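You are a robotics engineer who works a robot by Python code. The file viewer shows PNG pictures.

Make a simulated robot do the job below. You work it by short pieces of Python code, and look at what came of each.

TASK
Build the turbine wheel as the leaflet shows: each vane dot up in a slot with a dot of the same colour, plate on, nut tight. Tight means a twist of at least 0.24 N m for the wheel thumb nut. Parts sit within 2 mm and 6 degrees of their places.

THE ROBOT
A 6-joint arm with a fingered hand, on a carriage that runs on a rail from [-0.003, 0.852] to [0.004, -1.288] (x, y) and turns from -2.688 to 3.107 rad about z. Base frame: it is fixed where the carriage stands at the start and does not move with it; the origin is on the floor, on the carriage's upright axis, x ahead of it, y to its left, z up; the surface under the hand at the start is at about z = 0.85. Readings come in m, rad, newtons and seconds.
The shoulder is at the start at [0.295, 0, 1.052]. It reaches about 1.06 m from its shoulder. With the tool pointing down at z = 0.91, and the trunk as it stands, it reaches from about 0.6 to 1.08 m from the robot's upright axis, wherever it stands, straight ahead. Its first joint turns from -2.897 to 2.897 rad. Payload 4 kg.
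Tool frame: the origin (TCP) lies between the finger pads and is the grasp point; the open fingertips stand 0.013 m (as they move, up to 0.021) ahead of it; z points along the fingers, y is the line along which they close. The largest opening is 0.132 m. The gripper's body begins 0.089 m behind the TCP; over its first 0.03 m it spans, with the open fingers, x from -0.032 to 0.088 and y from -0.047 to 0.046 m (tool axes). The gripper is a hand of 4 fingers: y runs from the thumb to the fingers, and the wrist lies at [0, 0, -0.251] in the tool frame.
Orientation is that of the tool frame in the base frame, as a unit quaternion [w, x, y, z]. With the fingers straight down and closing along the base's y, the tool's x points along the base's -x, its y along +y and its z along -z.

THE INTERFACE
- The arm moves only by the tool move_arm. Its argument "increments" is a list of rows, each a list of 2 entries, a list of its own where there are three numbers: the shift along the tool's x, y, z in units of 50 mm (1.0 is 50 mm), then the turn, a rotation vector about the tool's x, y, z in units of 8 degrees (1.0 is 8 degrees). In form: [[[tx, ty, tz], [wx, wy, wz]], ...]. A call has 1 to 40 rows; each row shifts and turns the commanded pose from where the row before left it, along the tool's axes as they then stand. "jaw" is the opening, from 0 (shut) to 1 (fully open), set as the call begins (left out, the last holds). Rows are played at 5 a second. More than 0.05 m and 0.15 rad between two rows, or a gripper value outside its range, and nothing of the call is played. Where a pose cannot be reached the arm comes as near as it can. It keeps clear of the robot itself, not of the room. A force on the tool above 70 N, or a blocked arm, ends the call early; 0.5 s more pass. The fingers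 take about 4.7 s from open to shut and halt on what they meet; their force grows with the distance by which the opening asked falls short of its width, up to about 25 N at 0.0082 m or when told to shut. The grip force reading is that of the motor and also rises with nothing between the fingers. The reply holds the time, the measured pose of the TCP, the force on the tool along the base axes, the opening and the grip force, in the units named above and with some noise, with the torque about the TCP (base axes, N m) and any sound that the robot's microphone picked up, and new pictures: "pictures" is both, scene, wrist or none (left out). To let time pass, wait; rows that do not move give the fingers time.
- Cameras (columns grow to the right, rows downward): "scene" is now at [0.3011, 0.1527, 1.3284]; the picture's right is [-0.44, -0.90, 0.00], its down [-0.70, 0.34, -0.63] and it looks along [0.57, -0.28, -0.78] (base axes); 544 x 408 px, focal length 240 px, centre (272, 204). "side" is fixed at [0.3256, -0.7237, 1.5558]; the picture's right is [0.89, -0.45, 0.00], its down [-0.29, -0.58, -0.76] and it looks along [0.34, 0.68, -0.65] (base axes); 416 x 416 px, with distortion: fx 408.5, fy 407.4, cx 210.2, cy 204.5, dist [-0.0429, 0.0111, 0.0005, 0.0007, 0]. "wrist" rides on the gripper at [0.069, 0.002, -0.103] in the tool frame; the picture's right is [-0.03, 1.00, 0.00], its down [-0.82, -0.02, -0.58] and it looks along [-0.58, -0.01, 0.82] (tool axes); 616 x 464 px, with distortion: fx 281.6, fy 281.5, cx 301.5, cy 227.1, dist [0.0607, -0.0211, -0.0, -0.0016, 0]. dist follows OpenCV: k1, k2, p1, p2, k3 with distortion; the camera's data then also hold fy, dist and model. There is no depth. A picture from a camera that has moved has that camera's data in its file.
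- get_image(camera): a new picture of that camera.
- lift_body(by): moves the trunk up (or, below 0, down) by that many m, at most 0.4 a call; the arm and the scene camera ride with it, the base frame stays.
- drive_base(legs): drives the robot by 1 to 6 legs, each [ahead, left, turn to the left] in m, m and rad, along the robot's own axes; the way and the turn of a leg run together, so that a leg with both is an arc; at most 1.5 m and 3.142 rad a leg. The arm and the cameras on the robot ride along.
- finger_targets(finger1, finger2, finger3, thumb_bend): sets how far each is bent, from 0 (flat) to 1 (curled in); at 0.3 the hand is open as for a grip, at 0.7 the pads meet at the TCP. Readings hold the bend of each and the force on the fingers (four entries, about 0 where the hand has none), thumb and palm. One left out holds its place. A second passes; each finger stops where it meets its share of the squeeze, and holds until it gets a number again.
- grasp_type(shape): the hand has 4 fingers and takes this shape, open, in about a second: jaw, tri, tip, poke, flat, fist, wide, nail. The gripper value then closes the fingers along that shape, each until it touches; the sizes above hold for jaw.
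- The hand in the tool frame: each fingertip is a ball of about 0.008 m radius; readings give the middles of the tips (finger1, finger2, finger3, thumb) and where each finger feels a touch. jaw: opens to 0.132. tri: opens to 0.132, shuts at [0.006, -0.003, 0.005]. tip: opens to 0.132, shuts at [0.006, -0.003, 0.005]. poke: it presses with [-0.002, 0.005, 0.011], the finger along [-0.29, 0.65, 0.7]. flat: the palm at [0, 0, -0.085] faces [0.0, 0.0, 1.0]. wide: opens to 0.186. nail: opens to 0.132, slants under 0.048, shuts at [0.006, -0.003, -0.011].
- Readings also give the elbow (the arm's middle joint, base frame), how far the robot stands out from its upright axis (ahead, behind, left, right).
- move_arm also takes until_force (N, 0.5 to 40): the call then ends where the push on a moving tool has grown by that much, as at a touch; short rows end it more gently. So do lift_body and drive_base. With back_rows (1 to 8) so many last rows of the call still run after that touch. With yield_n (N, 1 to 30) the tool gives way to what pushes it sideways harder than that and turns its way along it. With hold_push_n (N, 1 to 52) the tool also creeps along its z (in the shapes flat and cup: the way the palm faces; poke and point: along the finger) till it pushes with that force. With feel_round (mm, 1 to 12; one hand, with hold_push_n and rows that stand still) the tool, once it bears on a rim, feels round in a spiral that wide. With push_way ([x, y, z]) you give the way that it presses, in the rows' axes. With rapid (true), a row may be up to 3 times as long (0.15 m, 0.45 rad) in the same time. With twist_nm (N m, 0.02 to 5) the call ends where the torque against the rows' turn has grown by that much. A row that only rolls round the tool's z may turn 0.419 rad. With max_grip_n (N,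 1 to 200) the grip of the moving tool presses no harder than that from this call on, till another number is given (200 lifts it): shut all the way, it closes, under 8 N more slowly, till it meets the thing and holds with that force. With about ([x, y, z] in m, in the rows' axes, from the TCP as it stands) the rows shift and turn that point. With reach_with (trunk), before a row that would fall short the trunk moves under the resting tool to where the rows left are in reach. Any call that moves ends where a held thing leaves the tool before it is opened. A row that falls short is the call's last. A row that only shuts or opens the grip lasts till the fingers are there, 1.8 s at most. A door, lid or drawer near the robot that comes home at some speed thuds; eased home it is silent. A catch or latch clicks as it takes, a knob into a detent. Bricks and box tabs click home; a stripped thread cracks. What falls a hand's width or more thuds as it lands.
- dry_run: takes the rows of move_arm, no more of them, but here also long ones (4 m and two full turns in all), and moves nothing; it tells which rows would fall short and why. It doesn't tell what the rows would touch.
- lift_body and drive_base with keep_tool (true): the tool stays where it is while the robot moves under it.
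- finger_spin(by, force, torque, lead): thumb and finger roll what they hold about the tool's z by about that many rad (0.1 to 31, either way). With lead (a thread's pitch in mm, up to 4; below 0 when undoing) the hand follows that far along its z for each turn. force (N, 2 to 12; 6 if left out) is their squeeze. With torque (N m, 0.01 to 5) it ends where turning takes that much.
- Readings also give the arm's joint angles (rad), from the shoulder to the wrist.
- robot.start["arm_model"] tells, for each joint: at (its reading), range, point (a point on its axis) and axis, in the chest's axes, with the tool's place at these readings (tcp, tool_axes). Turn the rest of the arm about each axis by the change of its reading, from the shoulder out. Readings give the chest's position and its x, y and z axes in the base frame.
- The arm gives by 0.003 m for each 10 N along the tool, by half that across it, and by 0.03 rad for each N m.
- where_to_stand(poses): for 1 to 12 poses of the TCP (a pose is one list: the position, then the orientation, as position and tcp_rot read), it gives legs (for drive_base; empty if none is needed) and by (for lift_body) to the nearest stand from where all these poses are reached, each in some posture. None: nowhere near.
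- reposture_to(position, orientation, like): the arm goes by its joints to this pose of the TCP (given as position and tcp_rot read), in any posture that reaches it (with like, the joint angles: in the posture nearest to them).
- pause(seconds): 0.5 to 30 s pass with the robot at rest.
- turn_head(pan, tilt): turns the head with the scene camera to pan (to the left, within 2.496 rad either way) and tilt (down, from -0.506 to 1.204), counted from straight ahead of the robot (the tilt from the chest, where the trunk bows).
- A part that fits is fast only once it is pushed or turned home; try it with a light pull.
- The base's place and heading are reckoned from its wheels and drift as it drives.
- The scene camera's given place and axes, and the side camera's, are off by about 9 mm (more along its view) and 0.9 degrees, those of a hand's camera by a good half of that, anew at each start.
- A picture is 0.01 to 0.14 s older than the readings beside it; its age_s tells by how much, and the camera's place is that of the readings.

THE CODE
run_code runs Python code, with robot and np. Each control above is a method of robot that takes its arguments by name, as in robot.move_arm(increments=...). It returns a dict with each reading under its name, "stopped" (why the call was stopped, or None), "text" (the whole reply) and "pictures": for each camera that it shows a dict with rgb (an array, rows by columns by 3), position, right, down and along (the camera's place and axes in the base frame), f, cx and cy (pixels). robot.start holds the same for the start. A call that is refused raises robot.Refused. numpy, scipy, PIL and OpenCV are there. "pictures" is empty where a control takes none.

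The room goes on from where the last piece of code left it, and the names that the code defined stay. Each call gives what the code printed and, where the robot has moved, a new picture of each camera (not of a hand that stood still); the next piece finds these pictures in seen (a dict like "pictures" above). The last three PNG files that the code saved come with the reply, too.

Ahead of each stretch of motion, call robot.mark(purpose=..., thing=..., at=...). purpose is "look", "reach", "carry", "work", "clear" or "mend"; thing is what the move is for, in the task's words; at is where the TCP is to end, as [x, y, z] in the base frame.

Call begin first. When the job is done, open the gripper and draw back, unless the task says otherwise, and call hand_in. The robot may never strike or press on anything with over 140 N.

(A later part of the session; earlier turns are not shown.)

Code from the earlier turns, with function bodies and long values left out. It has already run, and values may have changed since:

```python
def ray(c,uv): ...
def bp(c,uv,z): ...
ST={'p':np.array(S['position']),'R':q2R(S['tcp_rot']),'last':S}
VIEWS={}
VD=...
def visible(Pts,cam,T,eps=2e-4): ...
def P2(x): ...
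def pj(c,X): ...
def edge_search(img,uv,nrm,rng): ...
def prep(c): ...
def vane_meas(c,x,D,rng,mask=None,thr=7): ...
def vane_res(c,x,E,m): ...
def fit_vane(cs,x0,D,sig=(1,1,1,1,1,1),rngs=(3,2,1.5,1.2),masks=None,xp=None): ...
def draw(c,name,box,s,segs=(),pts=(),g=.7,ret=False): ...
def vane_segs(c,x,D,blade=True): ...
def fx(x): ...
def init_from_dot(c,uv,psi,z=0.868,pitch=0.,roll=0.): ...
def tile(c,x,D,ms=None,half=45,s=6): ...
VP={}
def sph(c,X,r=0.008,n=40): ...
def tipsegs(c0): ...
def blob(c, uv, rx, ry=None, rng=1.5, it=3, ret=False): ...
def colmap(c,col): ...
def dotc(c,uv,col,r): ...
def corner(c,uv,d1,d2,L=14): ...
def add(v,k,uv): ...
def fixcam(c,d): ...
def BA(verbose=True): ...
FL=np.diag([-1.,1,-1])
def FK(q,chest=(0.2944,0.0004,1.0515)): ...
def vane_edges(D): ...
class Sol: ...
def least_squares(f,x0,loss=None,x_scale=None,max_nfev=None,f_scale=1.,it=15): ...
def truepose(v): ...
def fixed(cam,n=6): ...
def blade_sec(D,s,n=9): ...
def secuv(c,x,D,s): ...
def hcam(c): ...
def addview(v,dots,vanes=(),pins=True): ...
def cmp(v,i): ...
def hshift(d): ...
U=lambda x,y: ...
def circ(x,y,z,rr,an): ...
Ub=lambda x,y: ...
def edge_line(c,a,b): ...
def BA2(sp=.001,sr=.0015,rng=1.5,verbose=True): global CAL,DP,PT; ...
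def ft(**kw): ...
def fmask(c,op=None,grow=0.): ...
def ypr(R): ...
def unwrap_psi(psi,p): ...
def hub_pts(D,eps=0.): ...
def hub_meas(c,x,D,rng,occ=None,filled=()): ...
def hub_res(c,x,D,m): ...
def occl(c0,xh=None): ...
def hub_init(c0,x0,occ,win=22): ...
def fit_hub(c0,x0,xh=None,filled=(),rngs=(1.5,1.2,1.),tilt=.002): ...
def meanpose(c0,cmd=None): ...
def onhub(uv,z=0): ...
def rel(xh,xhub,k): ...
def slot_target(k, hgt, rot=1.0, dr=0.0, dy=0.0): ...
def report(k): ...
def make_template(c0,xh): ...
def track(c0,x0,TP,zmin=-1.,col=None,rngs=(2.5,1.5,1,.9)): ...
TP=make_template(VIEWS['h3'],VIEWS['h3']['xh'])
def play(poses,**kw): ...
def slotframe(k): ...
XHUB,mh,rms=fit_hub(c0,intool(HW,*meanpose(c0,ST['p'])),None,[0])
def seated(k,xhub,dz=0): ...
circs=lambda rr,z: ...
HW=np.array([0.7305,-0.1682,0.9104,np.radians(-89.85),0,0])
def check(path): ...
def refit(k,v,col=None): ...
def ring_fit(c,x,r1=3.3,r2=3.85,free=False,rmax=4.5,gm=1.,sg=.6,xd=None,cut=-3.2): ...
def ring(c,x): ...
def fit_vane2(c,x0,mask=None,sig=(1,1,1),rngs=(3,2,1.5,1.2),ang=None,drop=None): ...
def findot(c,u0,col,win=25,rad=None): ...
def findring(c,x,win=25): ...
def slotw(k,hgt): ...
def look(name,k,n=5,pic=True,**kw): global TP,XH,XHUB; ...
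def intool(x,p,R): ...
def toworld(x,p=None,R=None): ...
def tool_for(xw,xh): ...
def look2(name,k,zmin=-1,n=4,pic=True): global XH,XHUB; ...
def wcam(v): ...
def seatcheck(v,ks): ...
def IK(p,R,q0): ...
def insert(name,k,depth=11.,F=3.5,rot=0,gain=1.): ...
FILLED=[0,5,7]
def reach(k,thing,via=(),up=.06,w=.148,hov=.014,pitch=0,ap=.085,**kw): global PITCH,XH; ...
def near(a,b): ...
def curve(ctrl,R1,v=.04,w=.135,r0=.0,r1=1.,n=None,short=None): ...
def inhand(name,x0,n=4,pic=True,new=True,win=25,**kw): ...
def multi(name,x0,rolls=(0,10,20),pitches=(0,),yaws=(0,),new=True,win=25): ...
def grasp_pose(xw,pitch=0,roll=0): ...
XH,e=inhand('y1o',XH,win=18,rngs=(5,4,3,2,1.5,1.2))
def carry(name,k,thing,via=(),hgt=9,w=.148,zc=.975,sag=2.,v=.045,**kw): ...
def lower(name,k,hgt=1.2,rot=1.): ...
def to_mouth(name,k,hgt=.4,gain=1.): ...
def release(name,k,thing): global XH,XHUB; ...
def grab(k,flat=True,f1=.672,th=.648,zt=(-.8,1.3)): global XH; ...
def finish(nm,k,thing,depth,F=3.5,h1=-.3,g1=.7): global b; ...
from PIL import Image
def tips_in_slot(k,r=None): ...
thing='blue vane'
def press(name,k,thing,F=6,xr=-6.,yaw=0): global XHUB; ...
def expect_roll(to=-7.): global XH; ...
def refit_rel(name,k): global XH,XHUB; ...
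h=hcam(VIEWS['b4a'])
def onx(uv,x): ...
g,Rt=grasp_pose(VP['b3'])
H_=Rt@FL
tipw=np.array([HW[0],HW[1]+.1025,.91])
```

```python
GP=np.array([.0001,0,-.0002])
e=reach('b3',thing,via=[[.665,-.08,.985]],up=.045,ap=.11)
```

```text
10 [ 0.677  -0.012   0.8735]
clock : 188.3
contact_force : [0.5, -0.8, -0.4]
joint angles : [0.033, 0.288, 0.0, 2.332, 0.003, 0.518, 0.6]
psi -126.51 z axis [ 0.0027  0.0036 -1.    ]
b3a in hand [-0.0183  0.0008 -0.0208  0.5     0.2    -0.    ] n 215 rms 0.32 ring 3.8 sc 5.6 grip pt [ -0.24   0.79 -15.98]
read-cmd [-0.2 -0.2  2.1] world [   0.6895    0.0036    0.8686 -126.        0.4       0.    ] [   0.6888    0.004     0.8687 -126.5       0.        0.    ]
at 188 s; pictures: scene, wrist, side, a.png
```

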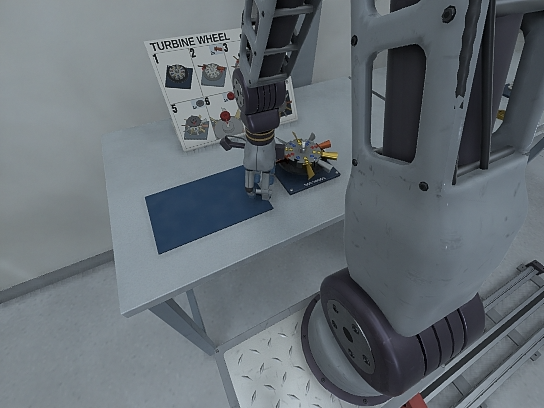

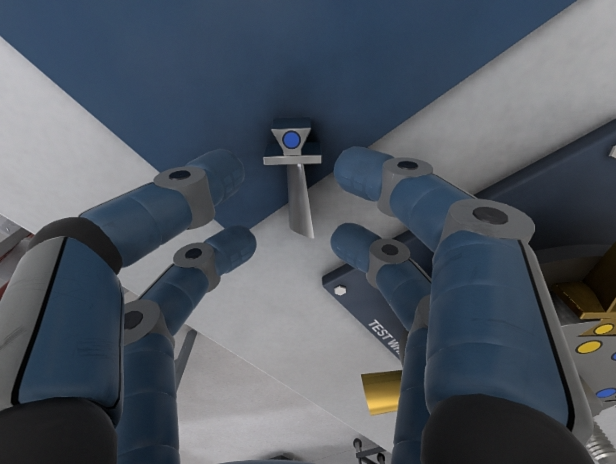

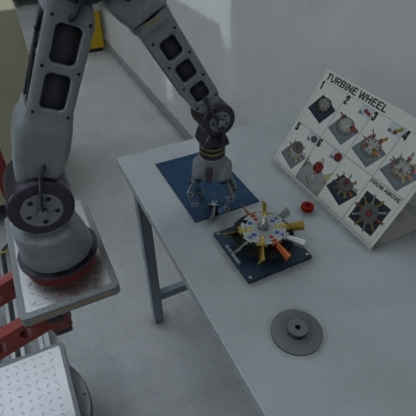

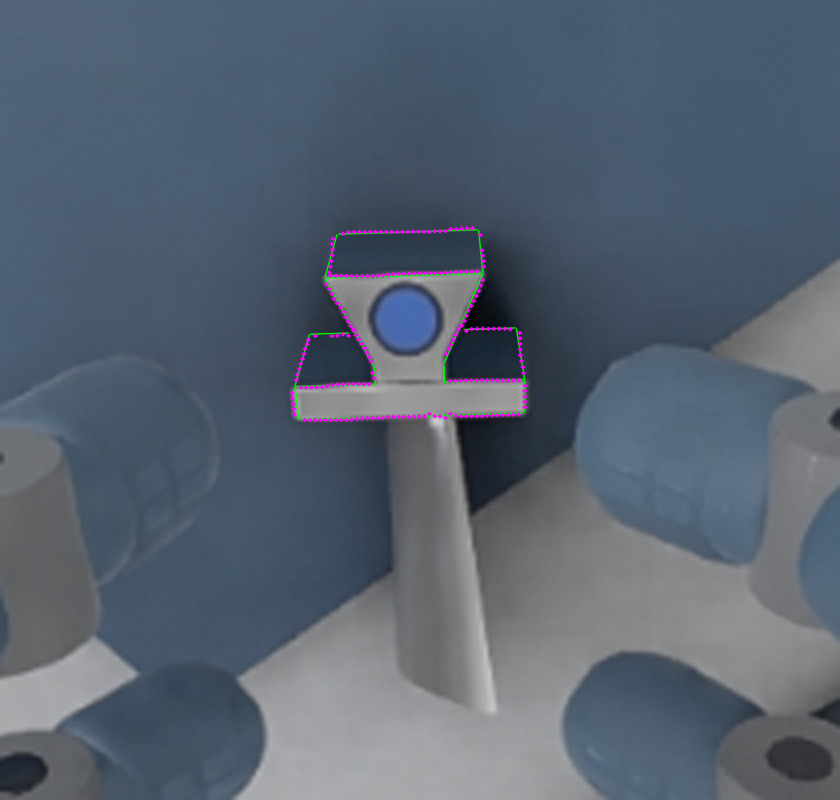

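```python
e=grab('b3',flat=True,zt=(-.1,1.3))
```

```text
b3b in hand [-0.0171 -0.0007 -0.0041 -0.1    -0.2    -0.5   ] n 232 rms 0.32 ring 3.1 sc 5.9 grip pt [ 1.03 -0.71  0.75]
b3b2 in hand [-0.0174 -0.001  -0.0043  0.1     0.1    -0.3   ] n 234 rms 0.33 ring 3.3 sc 5.8 grip pt [ 0.73 -1.    0.48]
clock : 191.0
contact_force : [-0.7, 0.1, 1.5]
finger forces : [6.8, 0.0, 0.0, 0.0, 7.9, 0.0]
fingertips : [[0.0177, 0.0194, 0.0083], [-0.018, 0.0253, 0.0054], [-0.0178, -0.0266, 0.005], [0.0179, -0.017, 0.006]]
touch : [[0.0185, 0.0139, 0.007], None, None, [0.0176, -0.012, 0.0051]]
psi -126.0 z axis [ 0.0036  0.0018 -1.    ]
b3c in hand [-0.018   0.0002 -0.0043  1.2     0.2    -0.8   ] n 188 rms 0.29 ring 3.4 sc 5.8 grip pt [0.07 0.24 0.5 ]
at 191 s; pictures: scene, wrist, side, a.png
```

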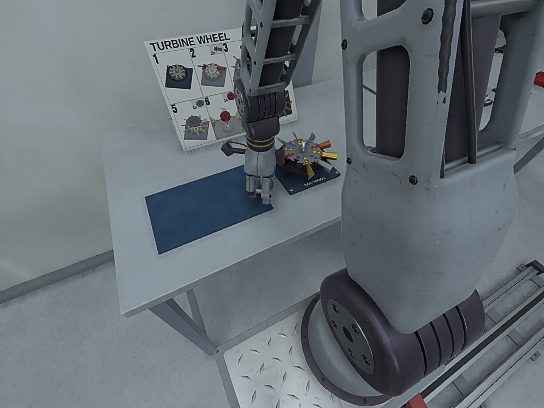

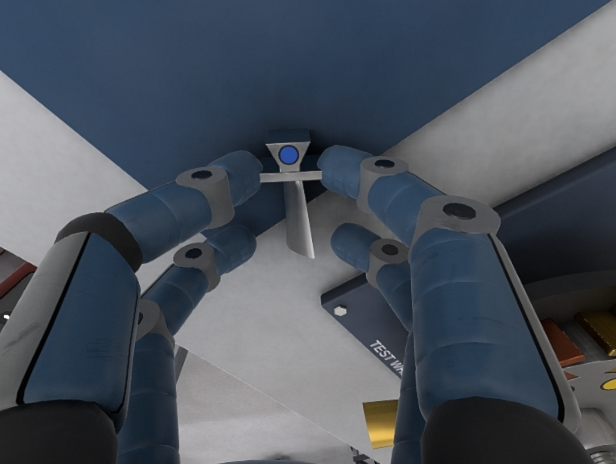

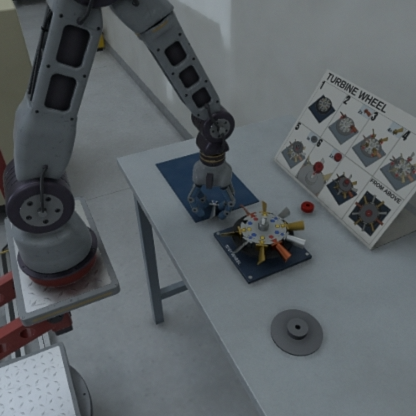

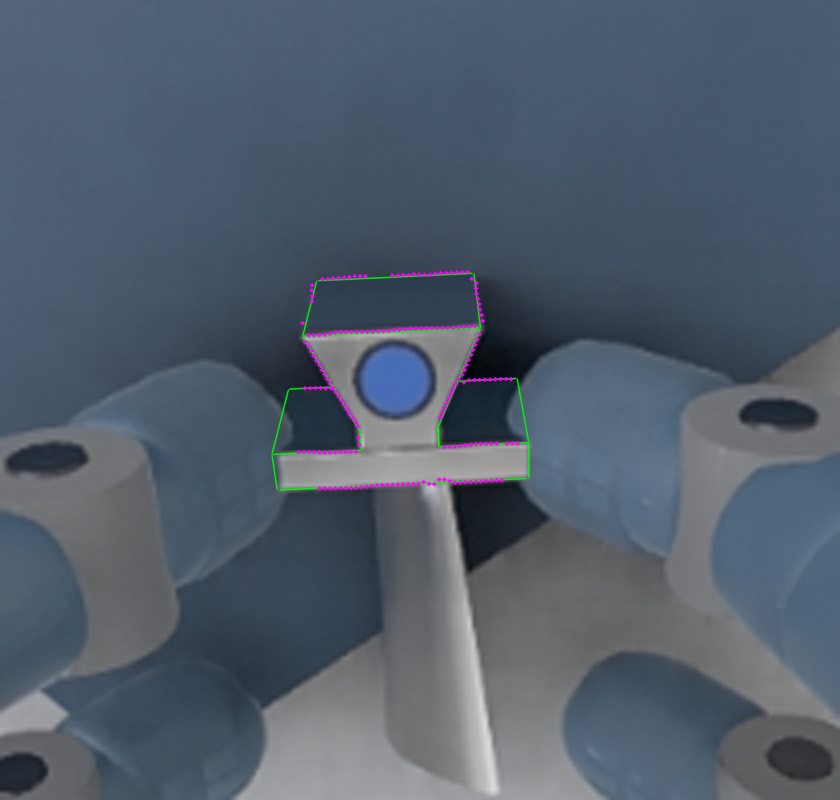

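```python
expect_roll(-6.)
b=carry('b3',6,thing,via=[[.679,-.05,.975]],hgt=10,sag=4.5,v=.035,zc=.97)
```

```text
18 [ 0.6898 -0.1071  0.9431]
clock : 195.0
contact_force : [-0.1, 0.3, 0.4]
finger forces : [6.6, 0.1, 0.0, 0.1, 6.6, 0.0]
joint angles : [0.25, 0.297, 0.0, 2.117, -0.038, 0.857, 2.297]
psi 125.35 z axis [-0.1312  0.0024 -0.9913]
b3e in hand [-0.0181  0.0021 -0.0046 -1.3     5.5    -6.8   ] n 194 rms 0.37 ring 5.3 sc 4.7 grip pt [0.03 2.06 0.22]
hub rms 0.12 132 [  0.7298  -0.1665   0.9099 -89.8     -0.      -0.    ] read-cmd [ 0.4 -1.1 -0.5]
root bottom err [-1.83  0.34  9.94] top [-1.53  0.38 26.81] ypr [-1.41  1.03 -0.74]
at 195 s; pictures: scene, wrist, side, a.png
```

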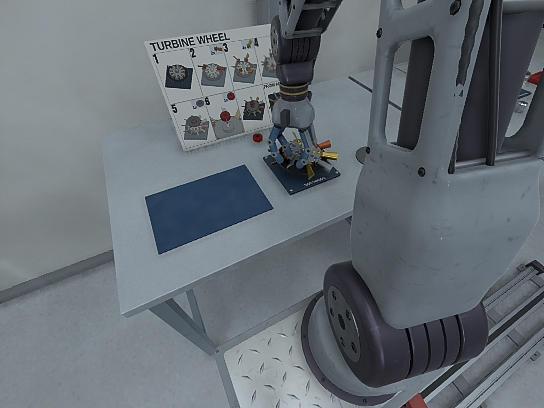

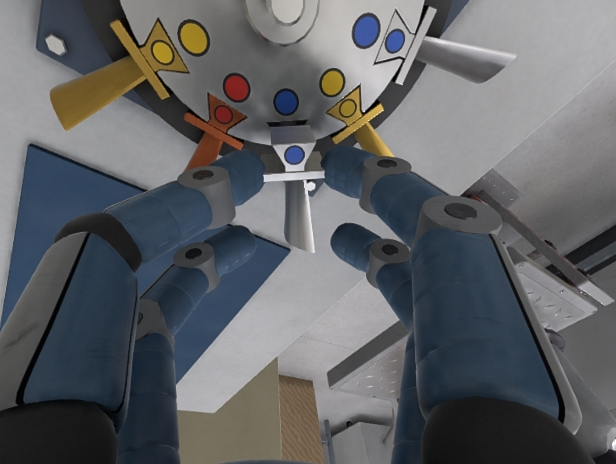

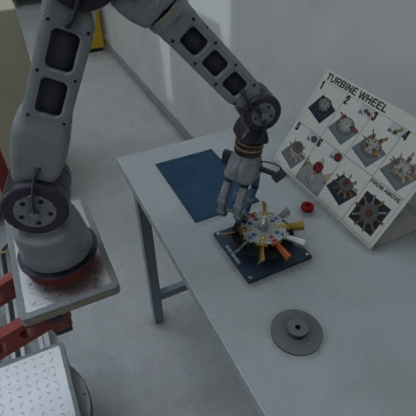

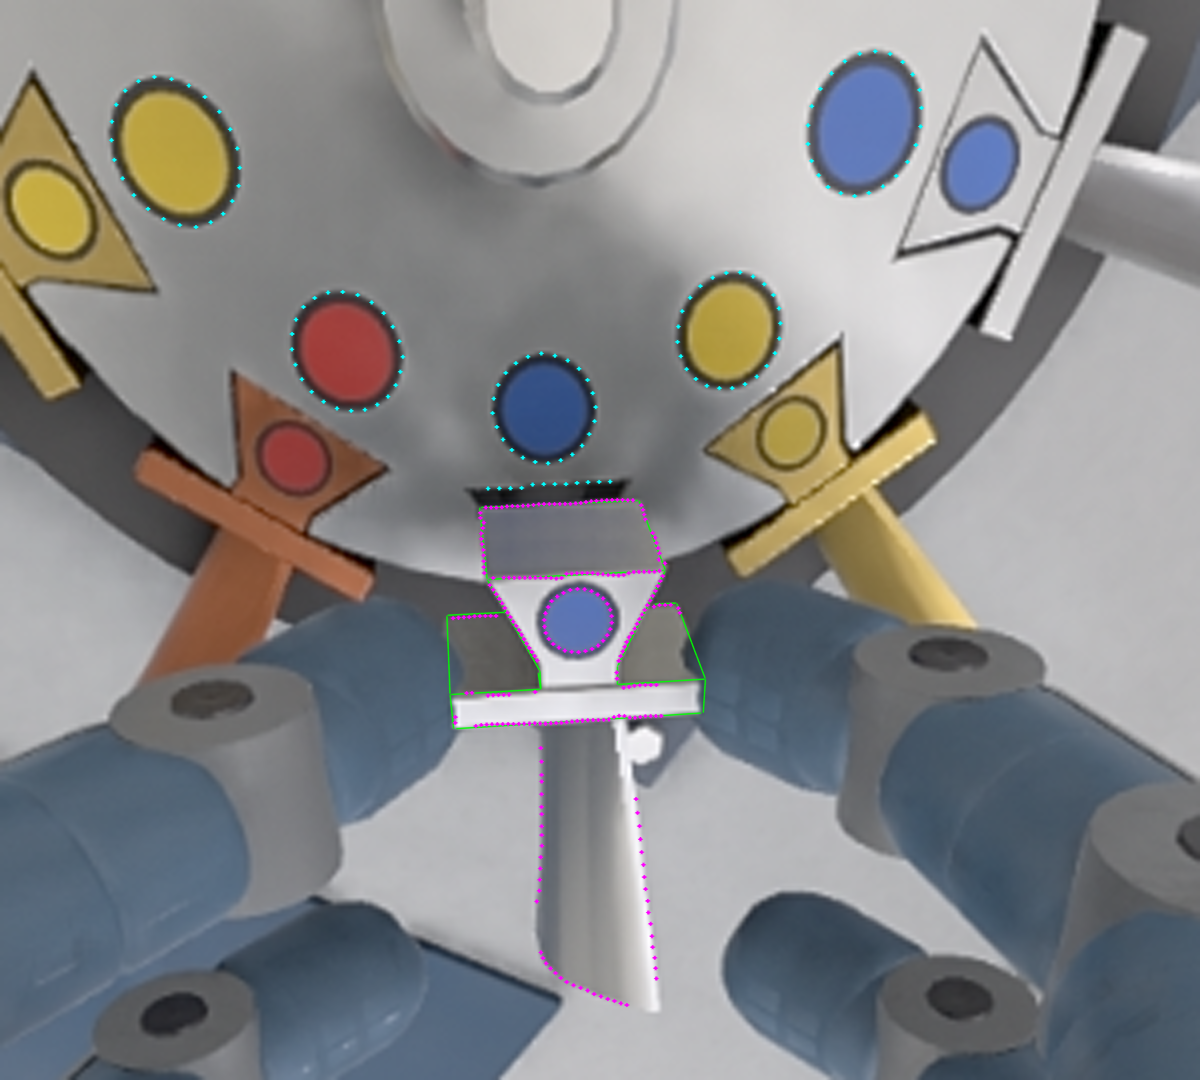

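```python
DR=-.1
b=lower('b3f',6,0.8); tips_in_slot(6)
```

```text
clock : 196.0
contact_force : [-0.2, 0.5, -0.9]
finger forces : [6.6, 0.1, 0.0, 0.1, 6.6, 0.0]
psi 126.65 z axis [-0.1508  0.0106 -0.9885]
b3f [-0.0181  0.0021 -0.0045 -1.2     5.5    -6.9   ] 0.1 216 hub 0.12 120
root bottom err [ 0.01 -0.36  1.35] top [-0.01 -0.34 18.35] ypr [-0.06 -0.06 -0.12]
f1 [0.0177, 0.0194, 0.0083] [52.9 17.3 16.6]
f2 [-0.018, 0.0253, 0.0054] [88.1 23.2 23.7]
f3 [-0.0178, -0.0266, 0.005] [ 88.9 -28.4  18.1]
th [0.0191, -0.0175, 0.0042] [ 51.9 -19.8  16.3]
at 196 s; pictures: scene, wrist, side, a.png
```

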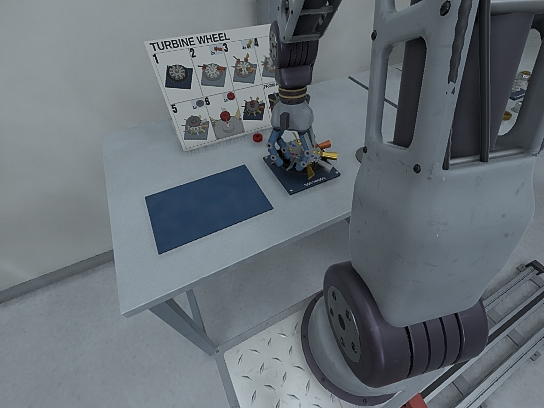

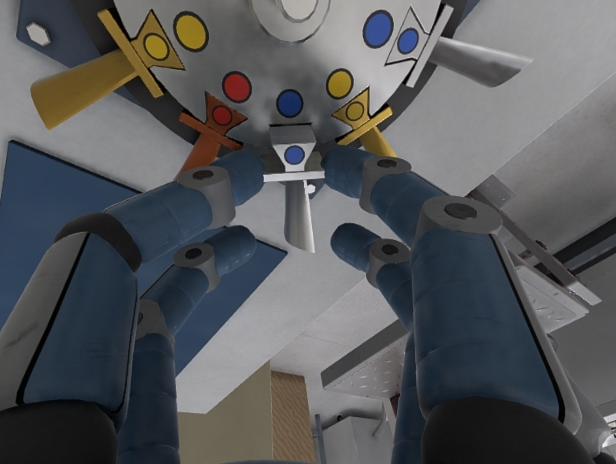

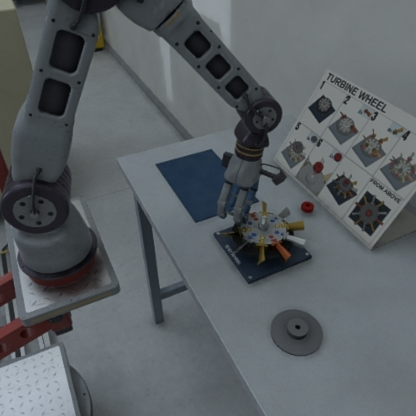

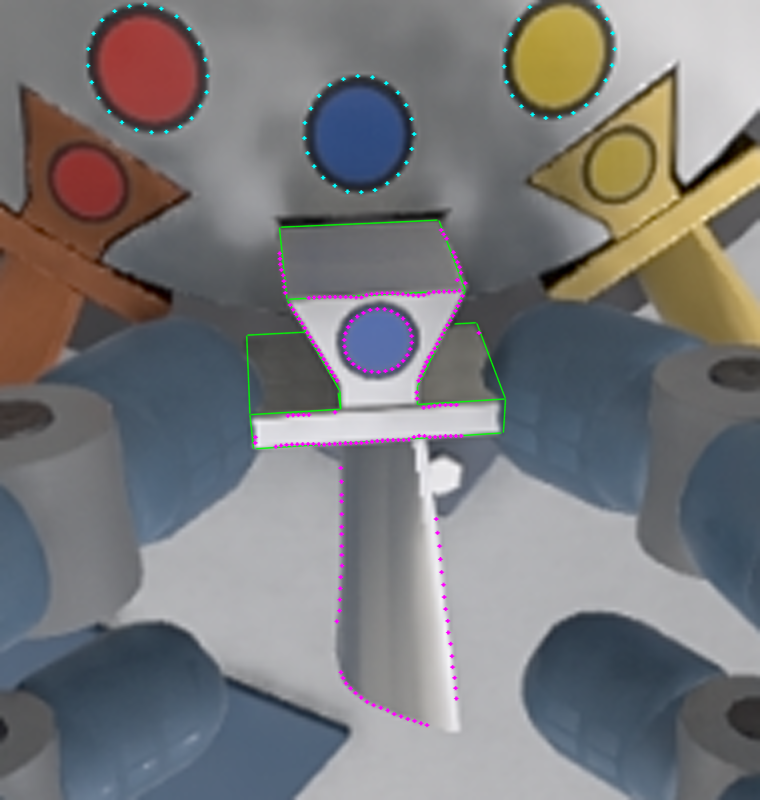

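```python
p0=XH[4]; b=to_mouth('b3g',6,-.3,.75)
if abs(b[0]-DR)<.35 and abs(b[1])<.35 and abs(XH[4]-p0)<.012: b=insert('b3h',6,depth=4.8,F=3.5,gain=.8)
tips_in_slot(6)
```

```text
b3g [-0.0181  0.0021 -0.0045 -1.2     5.6    -7.    ] 0.12 216 hub 0.13 120
root bottom err [-0.17 -0.37 -1.01] top [-0.16 -0.31 15.99] ypr [-0.07  0.01 -0.25]
f1 [0.0177, 0.0194, 0.0083] [52.8 17.3 14.3]
f2 [-0.018, 0.0253, 0.0054] [87.9 23.2 21.4]
f3 [-0.0178, -0.0266, 0.005] [ 88.7 -28.4  15.8]
th [0.0191, -0.0175, 0.0042] [ 51.7 -19.8  14. ]
at 197 s; pictures: scene, wrist, side, a.png
```

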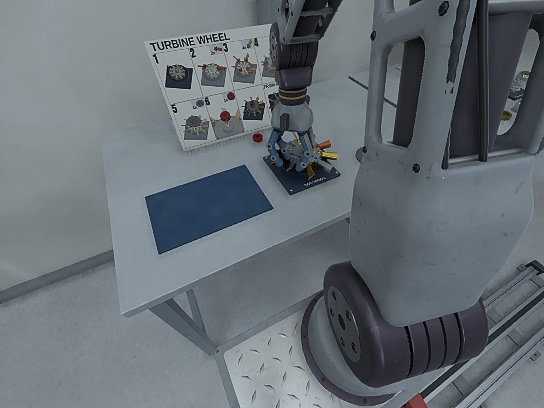

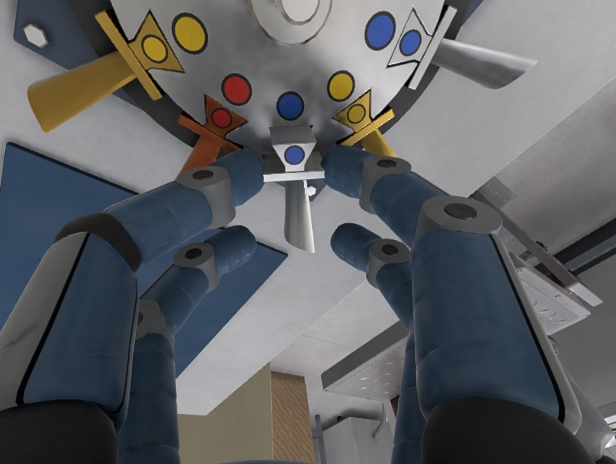

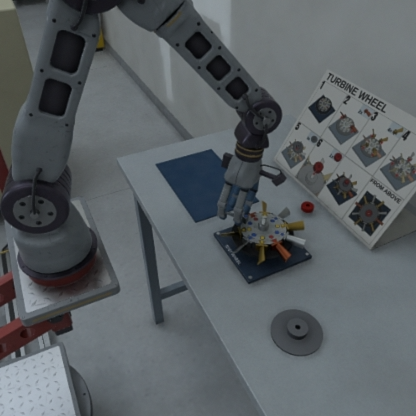

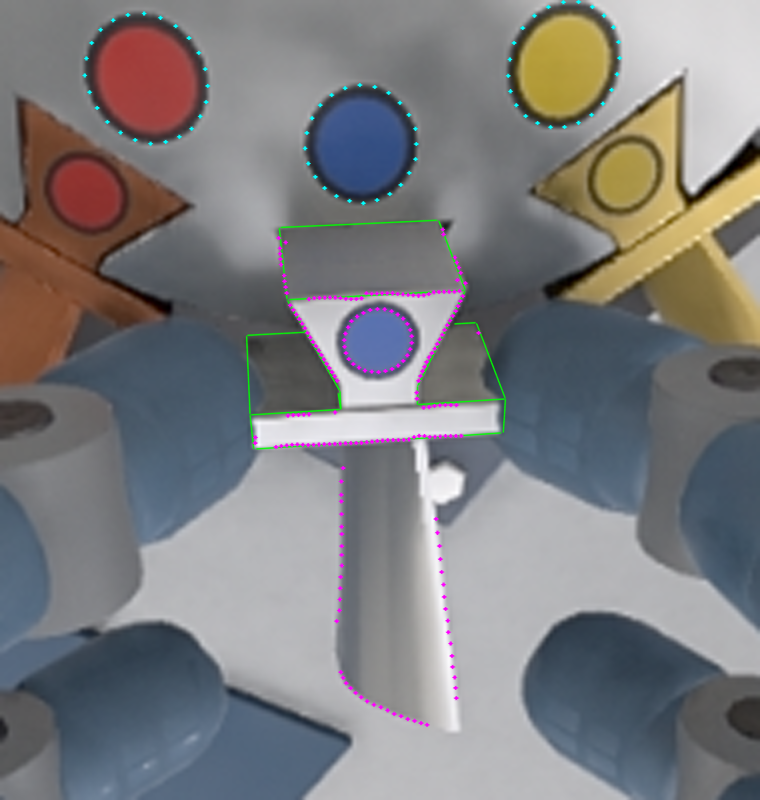

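```python
b=insert('b3h',6,depth=4.8,F=3.5,gain=.9); tips_in_slot(6)
```

```text
clock : 197.8
contact_force : [-0.3, -0.1, 0.4]
finger forces : [7.7, 0.1, 0.1, 0.1, 7.1, 0.0]
touch : [[0.0194, 0.015, 0.0082], None, None, [0.0193, -0.0125, 0.0045]]
psi 126.7 z axis [-0.1498  0.0078 -0.9887]
b3h [-0.0181  0.0021 -0.0045 -1.3     5.7    -7.1   ] 0.15 202 hub 0.14 117
root bottom err [ 0.18 -0.12 -4.49] top [ 0.24 -0.03 12.48] ypr [-0.06  0.21 -0.33]
f1 [0.0177, 0.0194, 0.0083] [53.2 17.6 10.8]
f2 [-0.018, 0.0253, 0.0054] [88.3 23.4 17.8]
f3 [-0.0178, -0.0266, 0.005] [ 89.1 -28.2  12.2]
th [0.0191, -0.0175, 0.0042] [ 52.1 -19.6  10.4]
at 198 s; pictures: scene, wrist, side, a.png
```

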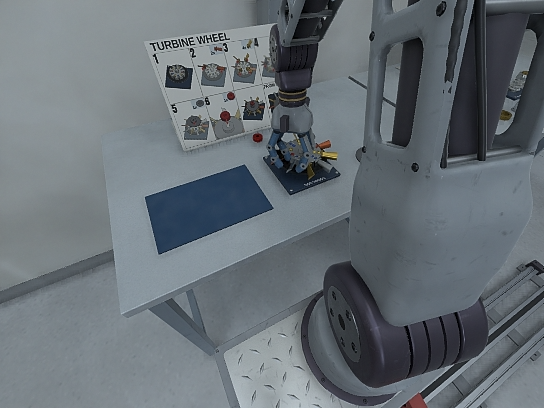

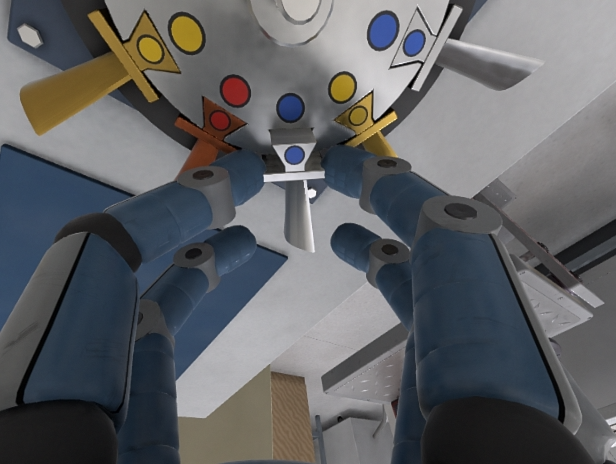

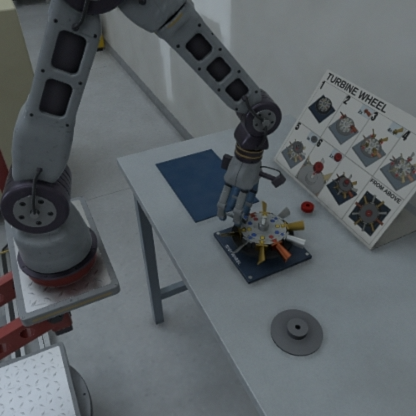

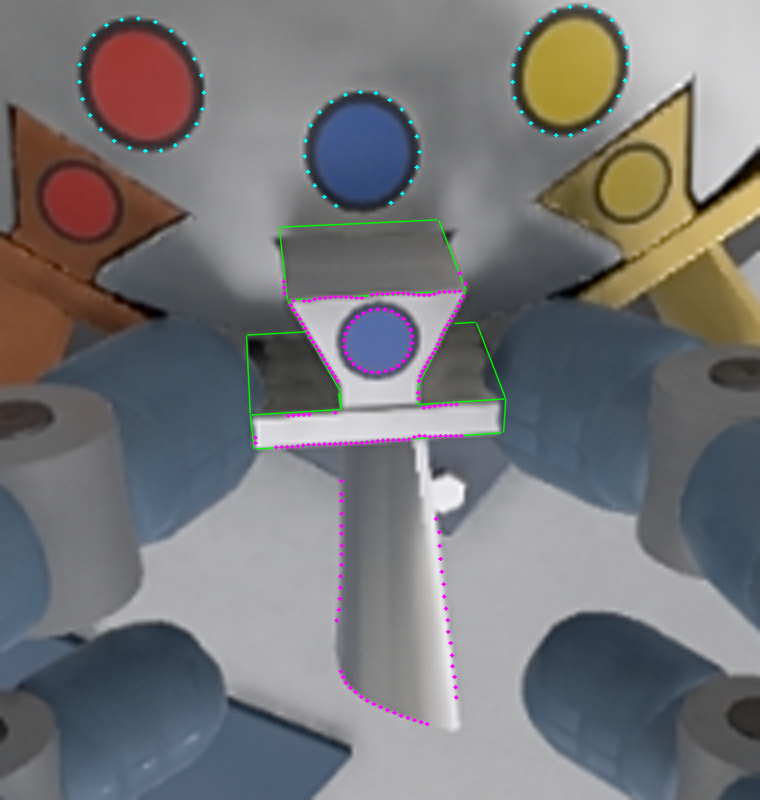

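```python
try: b=release('b3r',6,thing)
except AssertionError as er: print(er); b=refit_rel('b3r',6)
tips_in_slot(6)
```

```text
[0.0, 0.0, 0.0, 0.1, 1.3, 0.1] [-0.5, -0.3, 1.2]
('no dot', np.float64(2.5637684137235106))
root bottom err [-1.84 -0.12 -4.32] top [ 2.18 -0.16 10.4 ] ypr [ 0.13 14.44  0.19]
f1 [0.0176, 0.0247, 0.007] [53.5 22.8 12.5]
f2 [-0.018, 0.0253, 0.0054] [88.8 23.5 17.6]
f3 [-0.0178, -0.0266, 0.005] [ 89.6 -28.1  12. ]
th [0.0179, -0.0261, 0.0057] [ 54.1 -27.8   7.9]
at 199 s; pictures: scene, wrist, side, b.png
```

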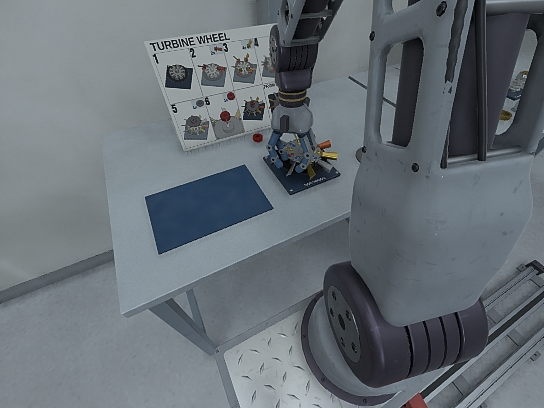

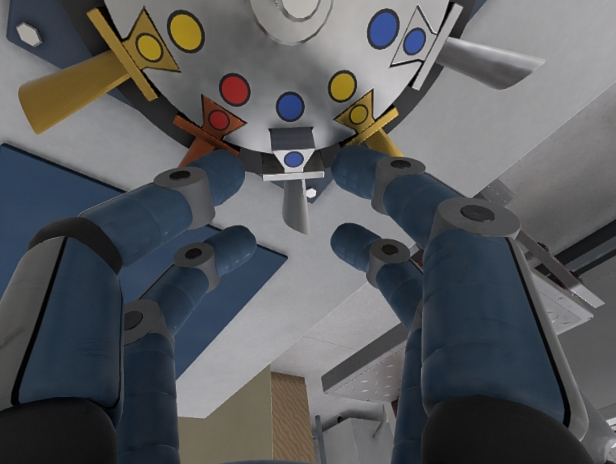

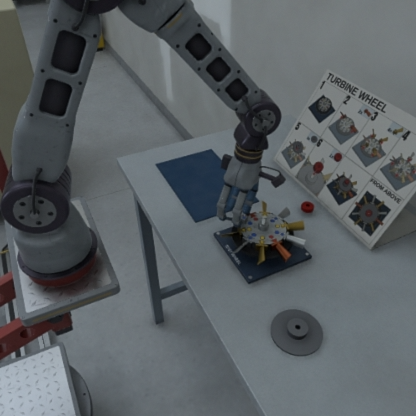

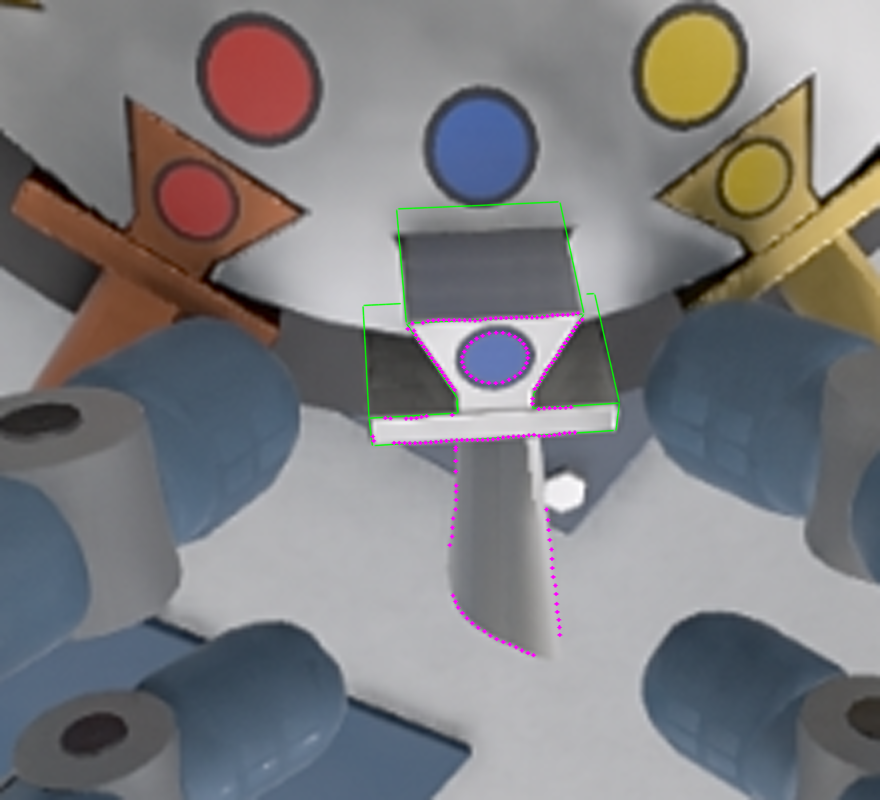

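```python
r=press('b3p',6,thing,xr=-7.3); seatcheck('b3p',[4,5,7,8]); print(FILLED)
```

```text
[0.5, -0.2, 0.8] [0.0, 0.1, 0.0, 0.0, 0.0, 0.0] [0.0185, -0.0242, 0.007]
>> stopped in row 6: the force on the tool changed by as much as was asked; the commanded pose now lies on the row's line, as far along as the tool got
clock : 202.4
contact_force : [-0.5, -0.3, 1.7]
finger forces : [0.1, 0.0, 0.0, 0.0, 1.6, 0.0]
touch : [None, None, None, [0.0237, -0.0272, 0.016]]
psi 126.08 z axis [-0.1594  0.0335 -0.9866]
thumb centre in hub frame r 44.9 z 11.2
seated 4 [ 0.61  0.31 -1.08] [ 1.5 -0.1  0.2] 240
seated 5 [ 0.48 -0.59 -1.05] [-3.4 -0.1 -1.3] 143
seated 7 [ 0.67 -0.01 -1.34] [ 1.1 -0.1 -0.3] 126
seated 8 [ 0.1   0.02 -1.2 ] [ 0.   0.4 -0.2] 178
[0, 5, 7, 9, 2, 4, 3, 1, 8, 6]
at 202 s; pictures: scene, wrist, side, a.png
```

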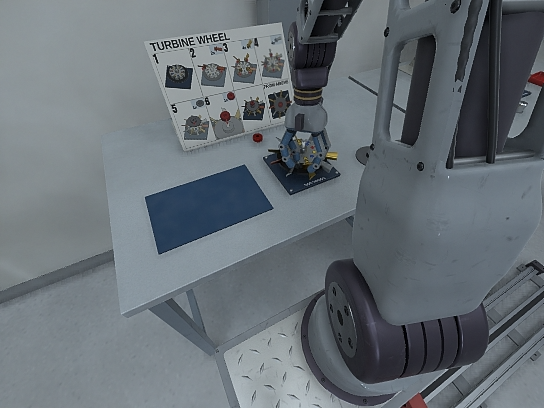

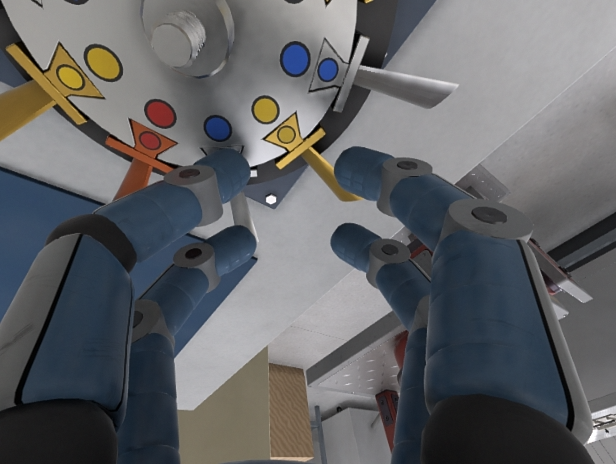

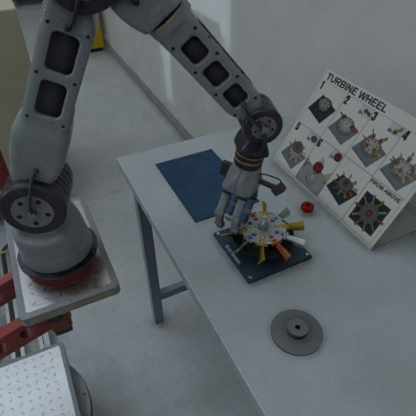

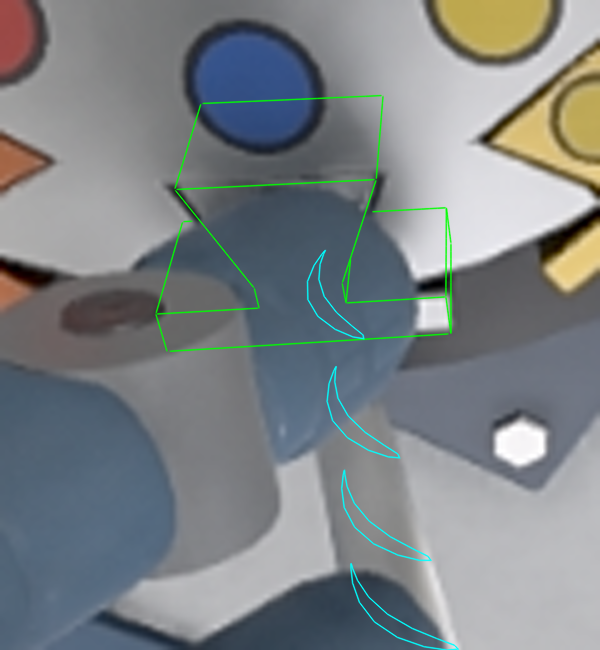

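```python
PC=np.array([.672,-.396,.858]); ims=[]
for v in ['b2e','b2r','h1','h2','h3','y1u']:
    c=wcam(v); u=pj(c,PC)[0]; print(v,u)
    x0=int(np.clip(u[0]-85,0,616-170)); y0=int(np.clip(u[1]-85,0,464-170)); ims.append(draw(c,'',(x0,y0,x0+170,y0+170),3,ret=True))
Image.fromarray(np.vstack([np.hstack(ims[:3]),np.hstack(ims[3:])])).save('a.png')
CS=fixed('side',10); u=pj(CS,PC)[0]; draw(CS,'b.png',(u[0]-40,u[1]-40,u[0]+40,u[1]+40),10)
c=wcam('b1h'); draw(c,'c.png',(170,290,420,464),5)
```

```text
b2e [530.9421 186.9238]
b2r [546.7351 197.9774]
h1 [206.1641 340.7311]
h2 [225.9752 283.7161]
h3 [227.9539 300.0045]
y1u [351.1504 283.7451]
at 202 s; pictures: a.png, b.png, c.png
```

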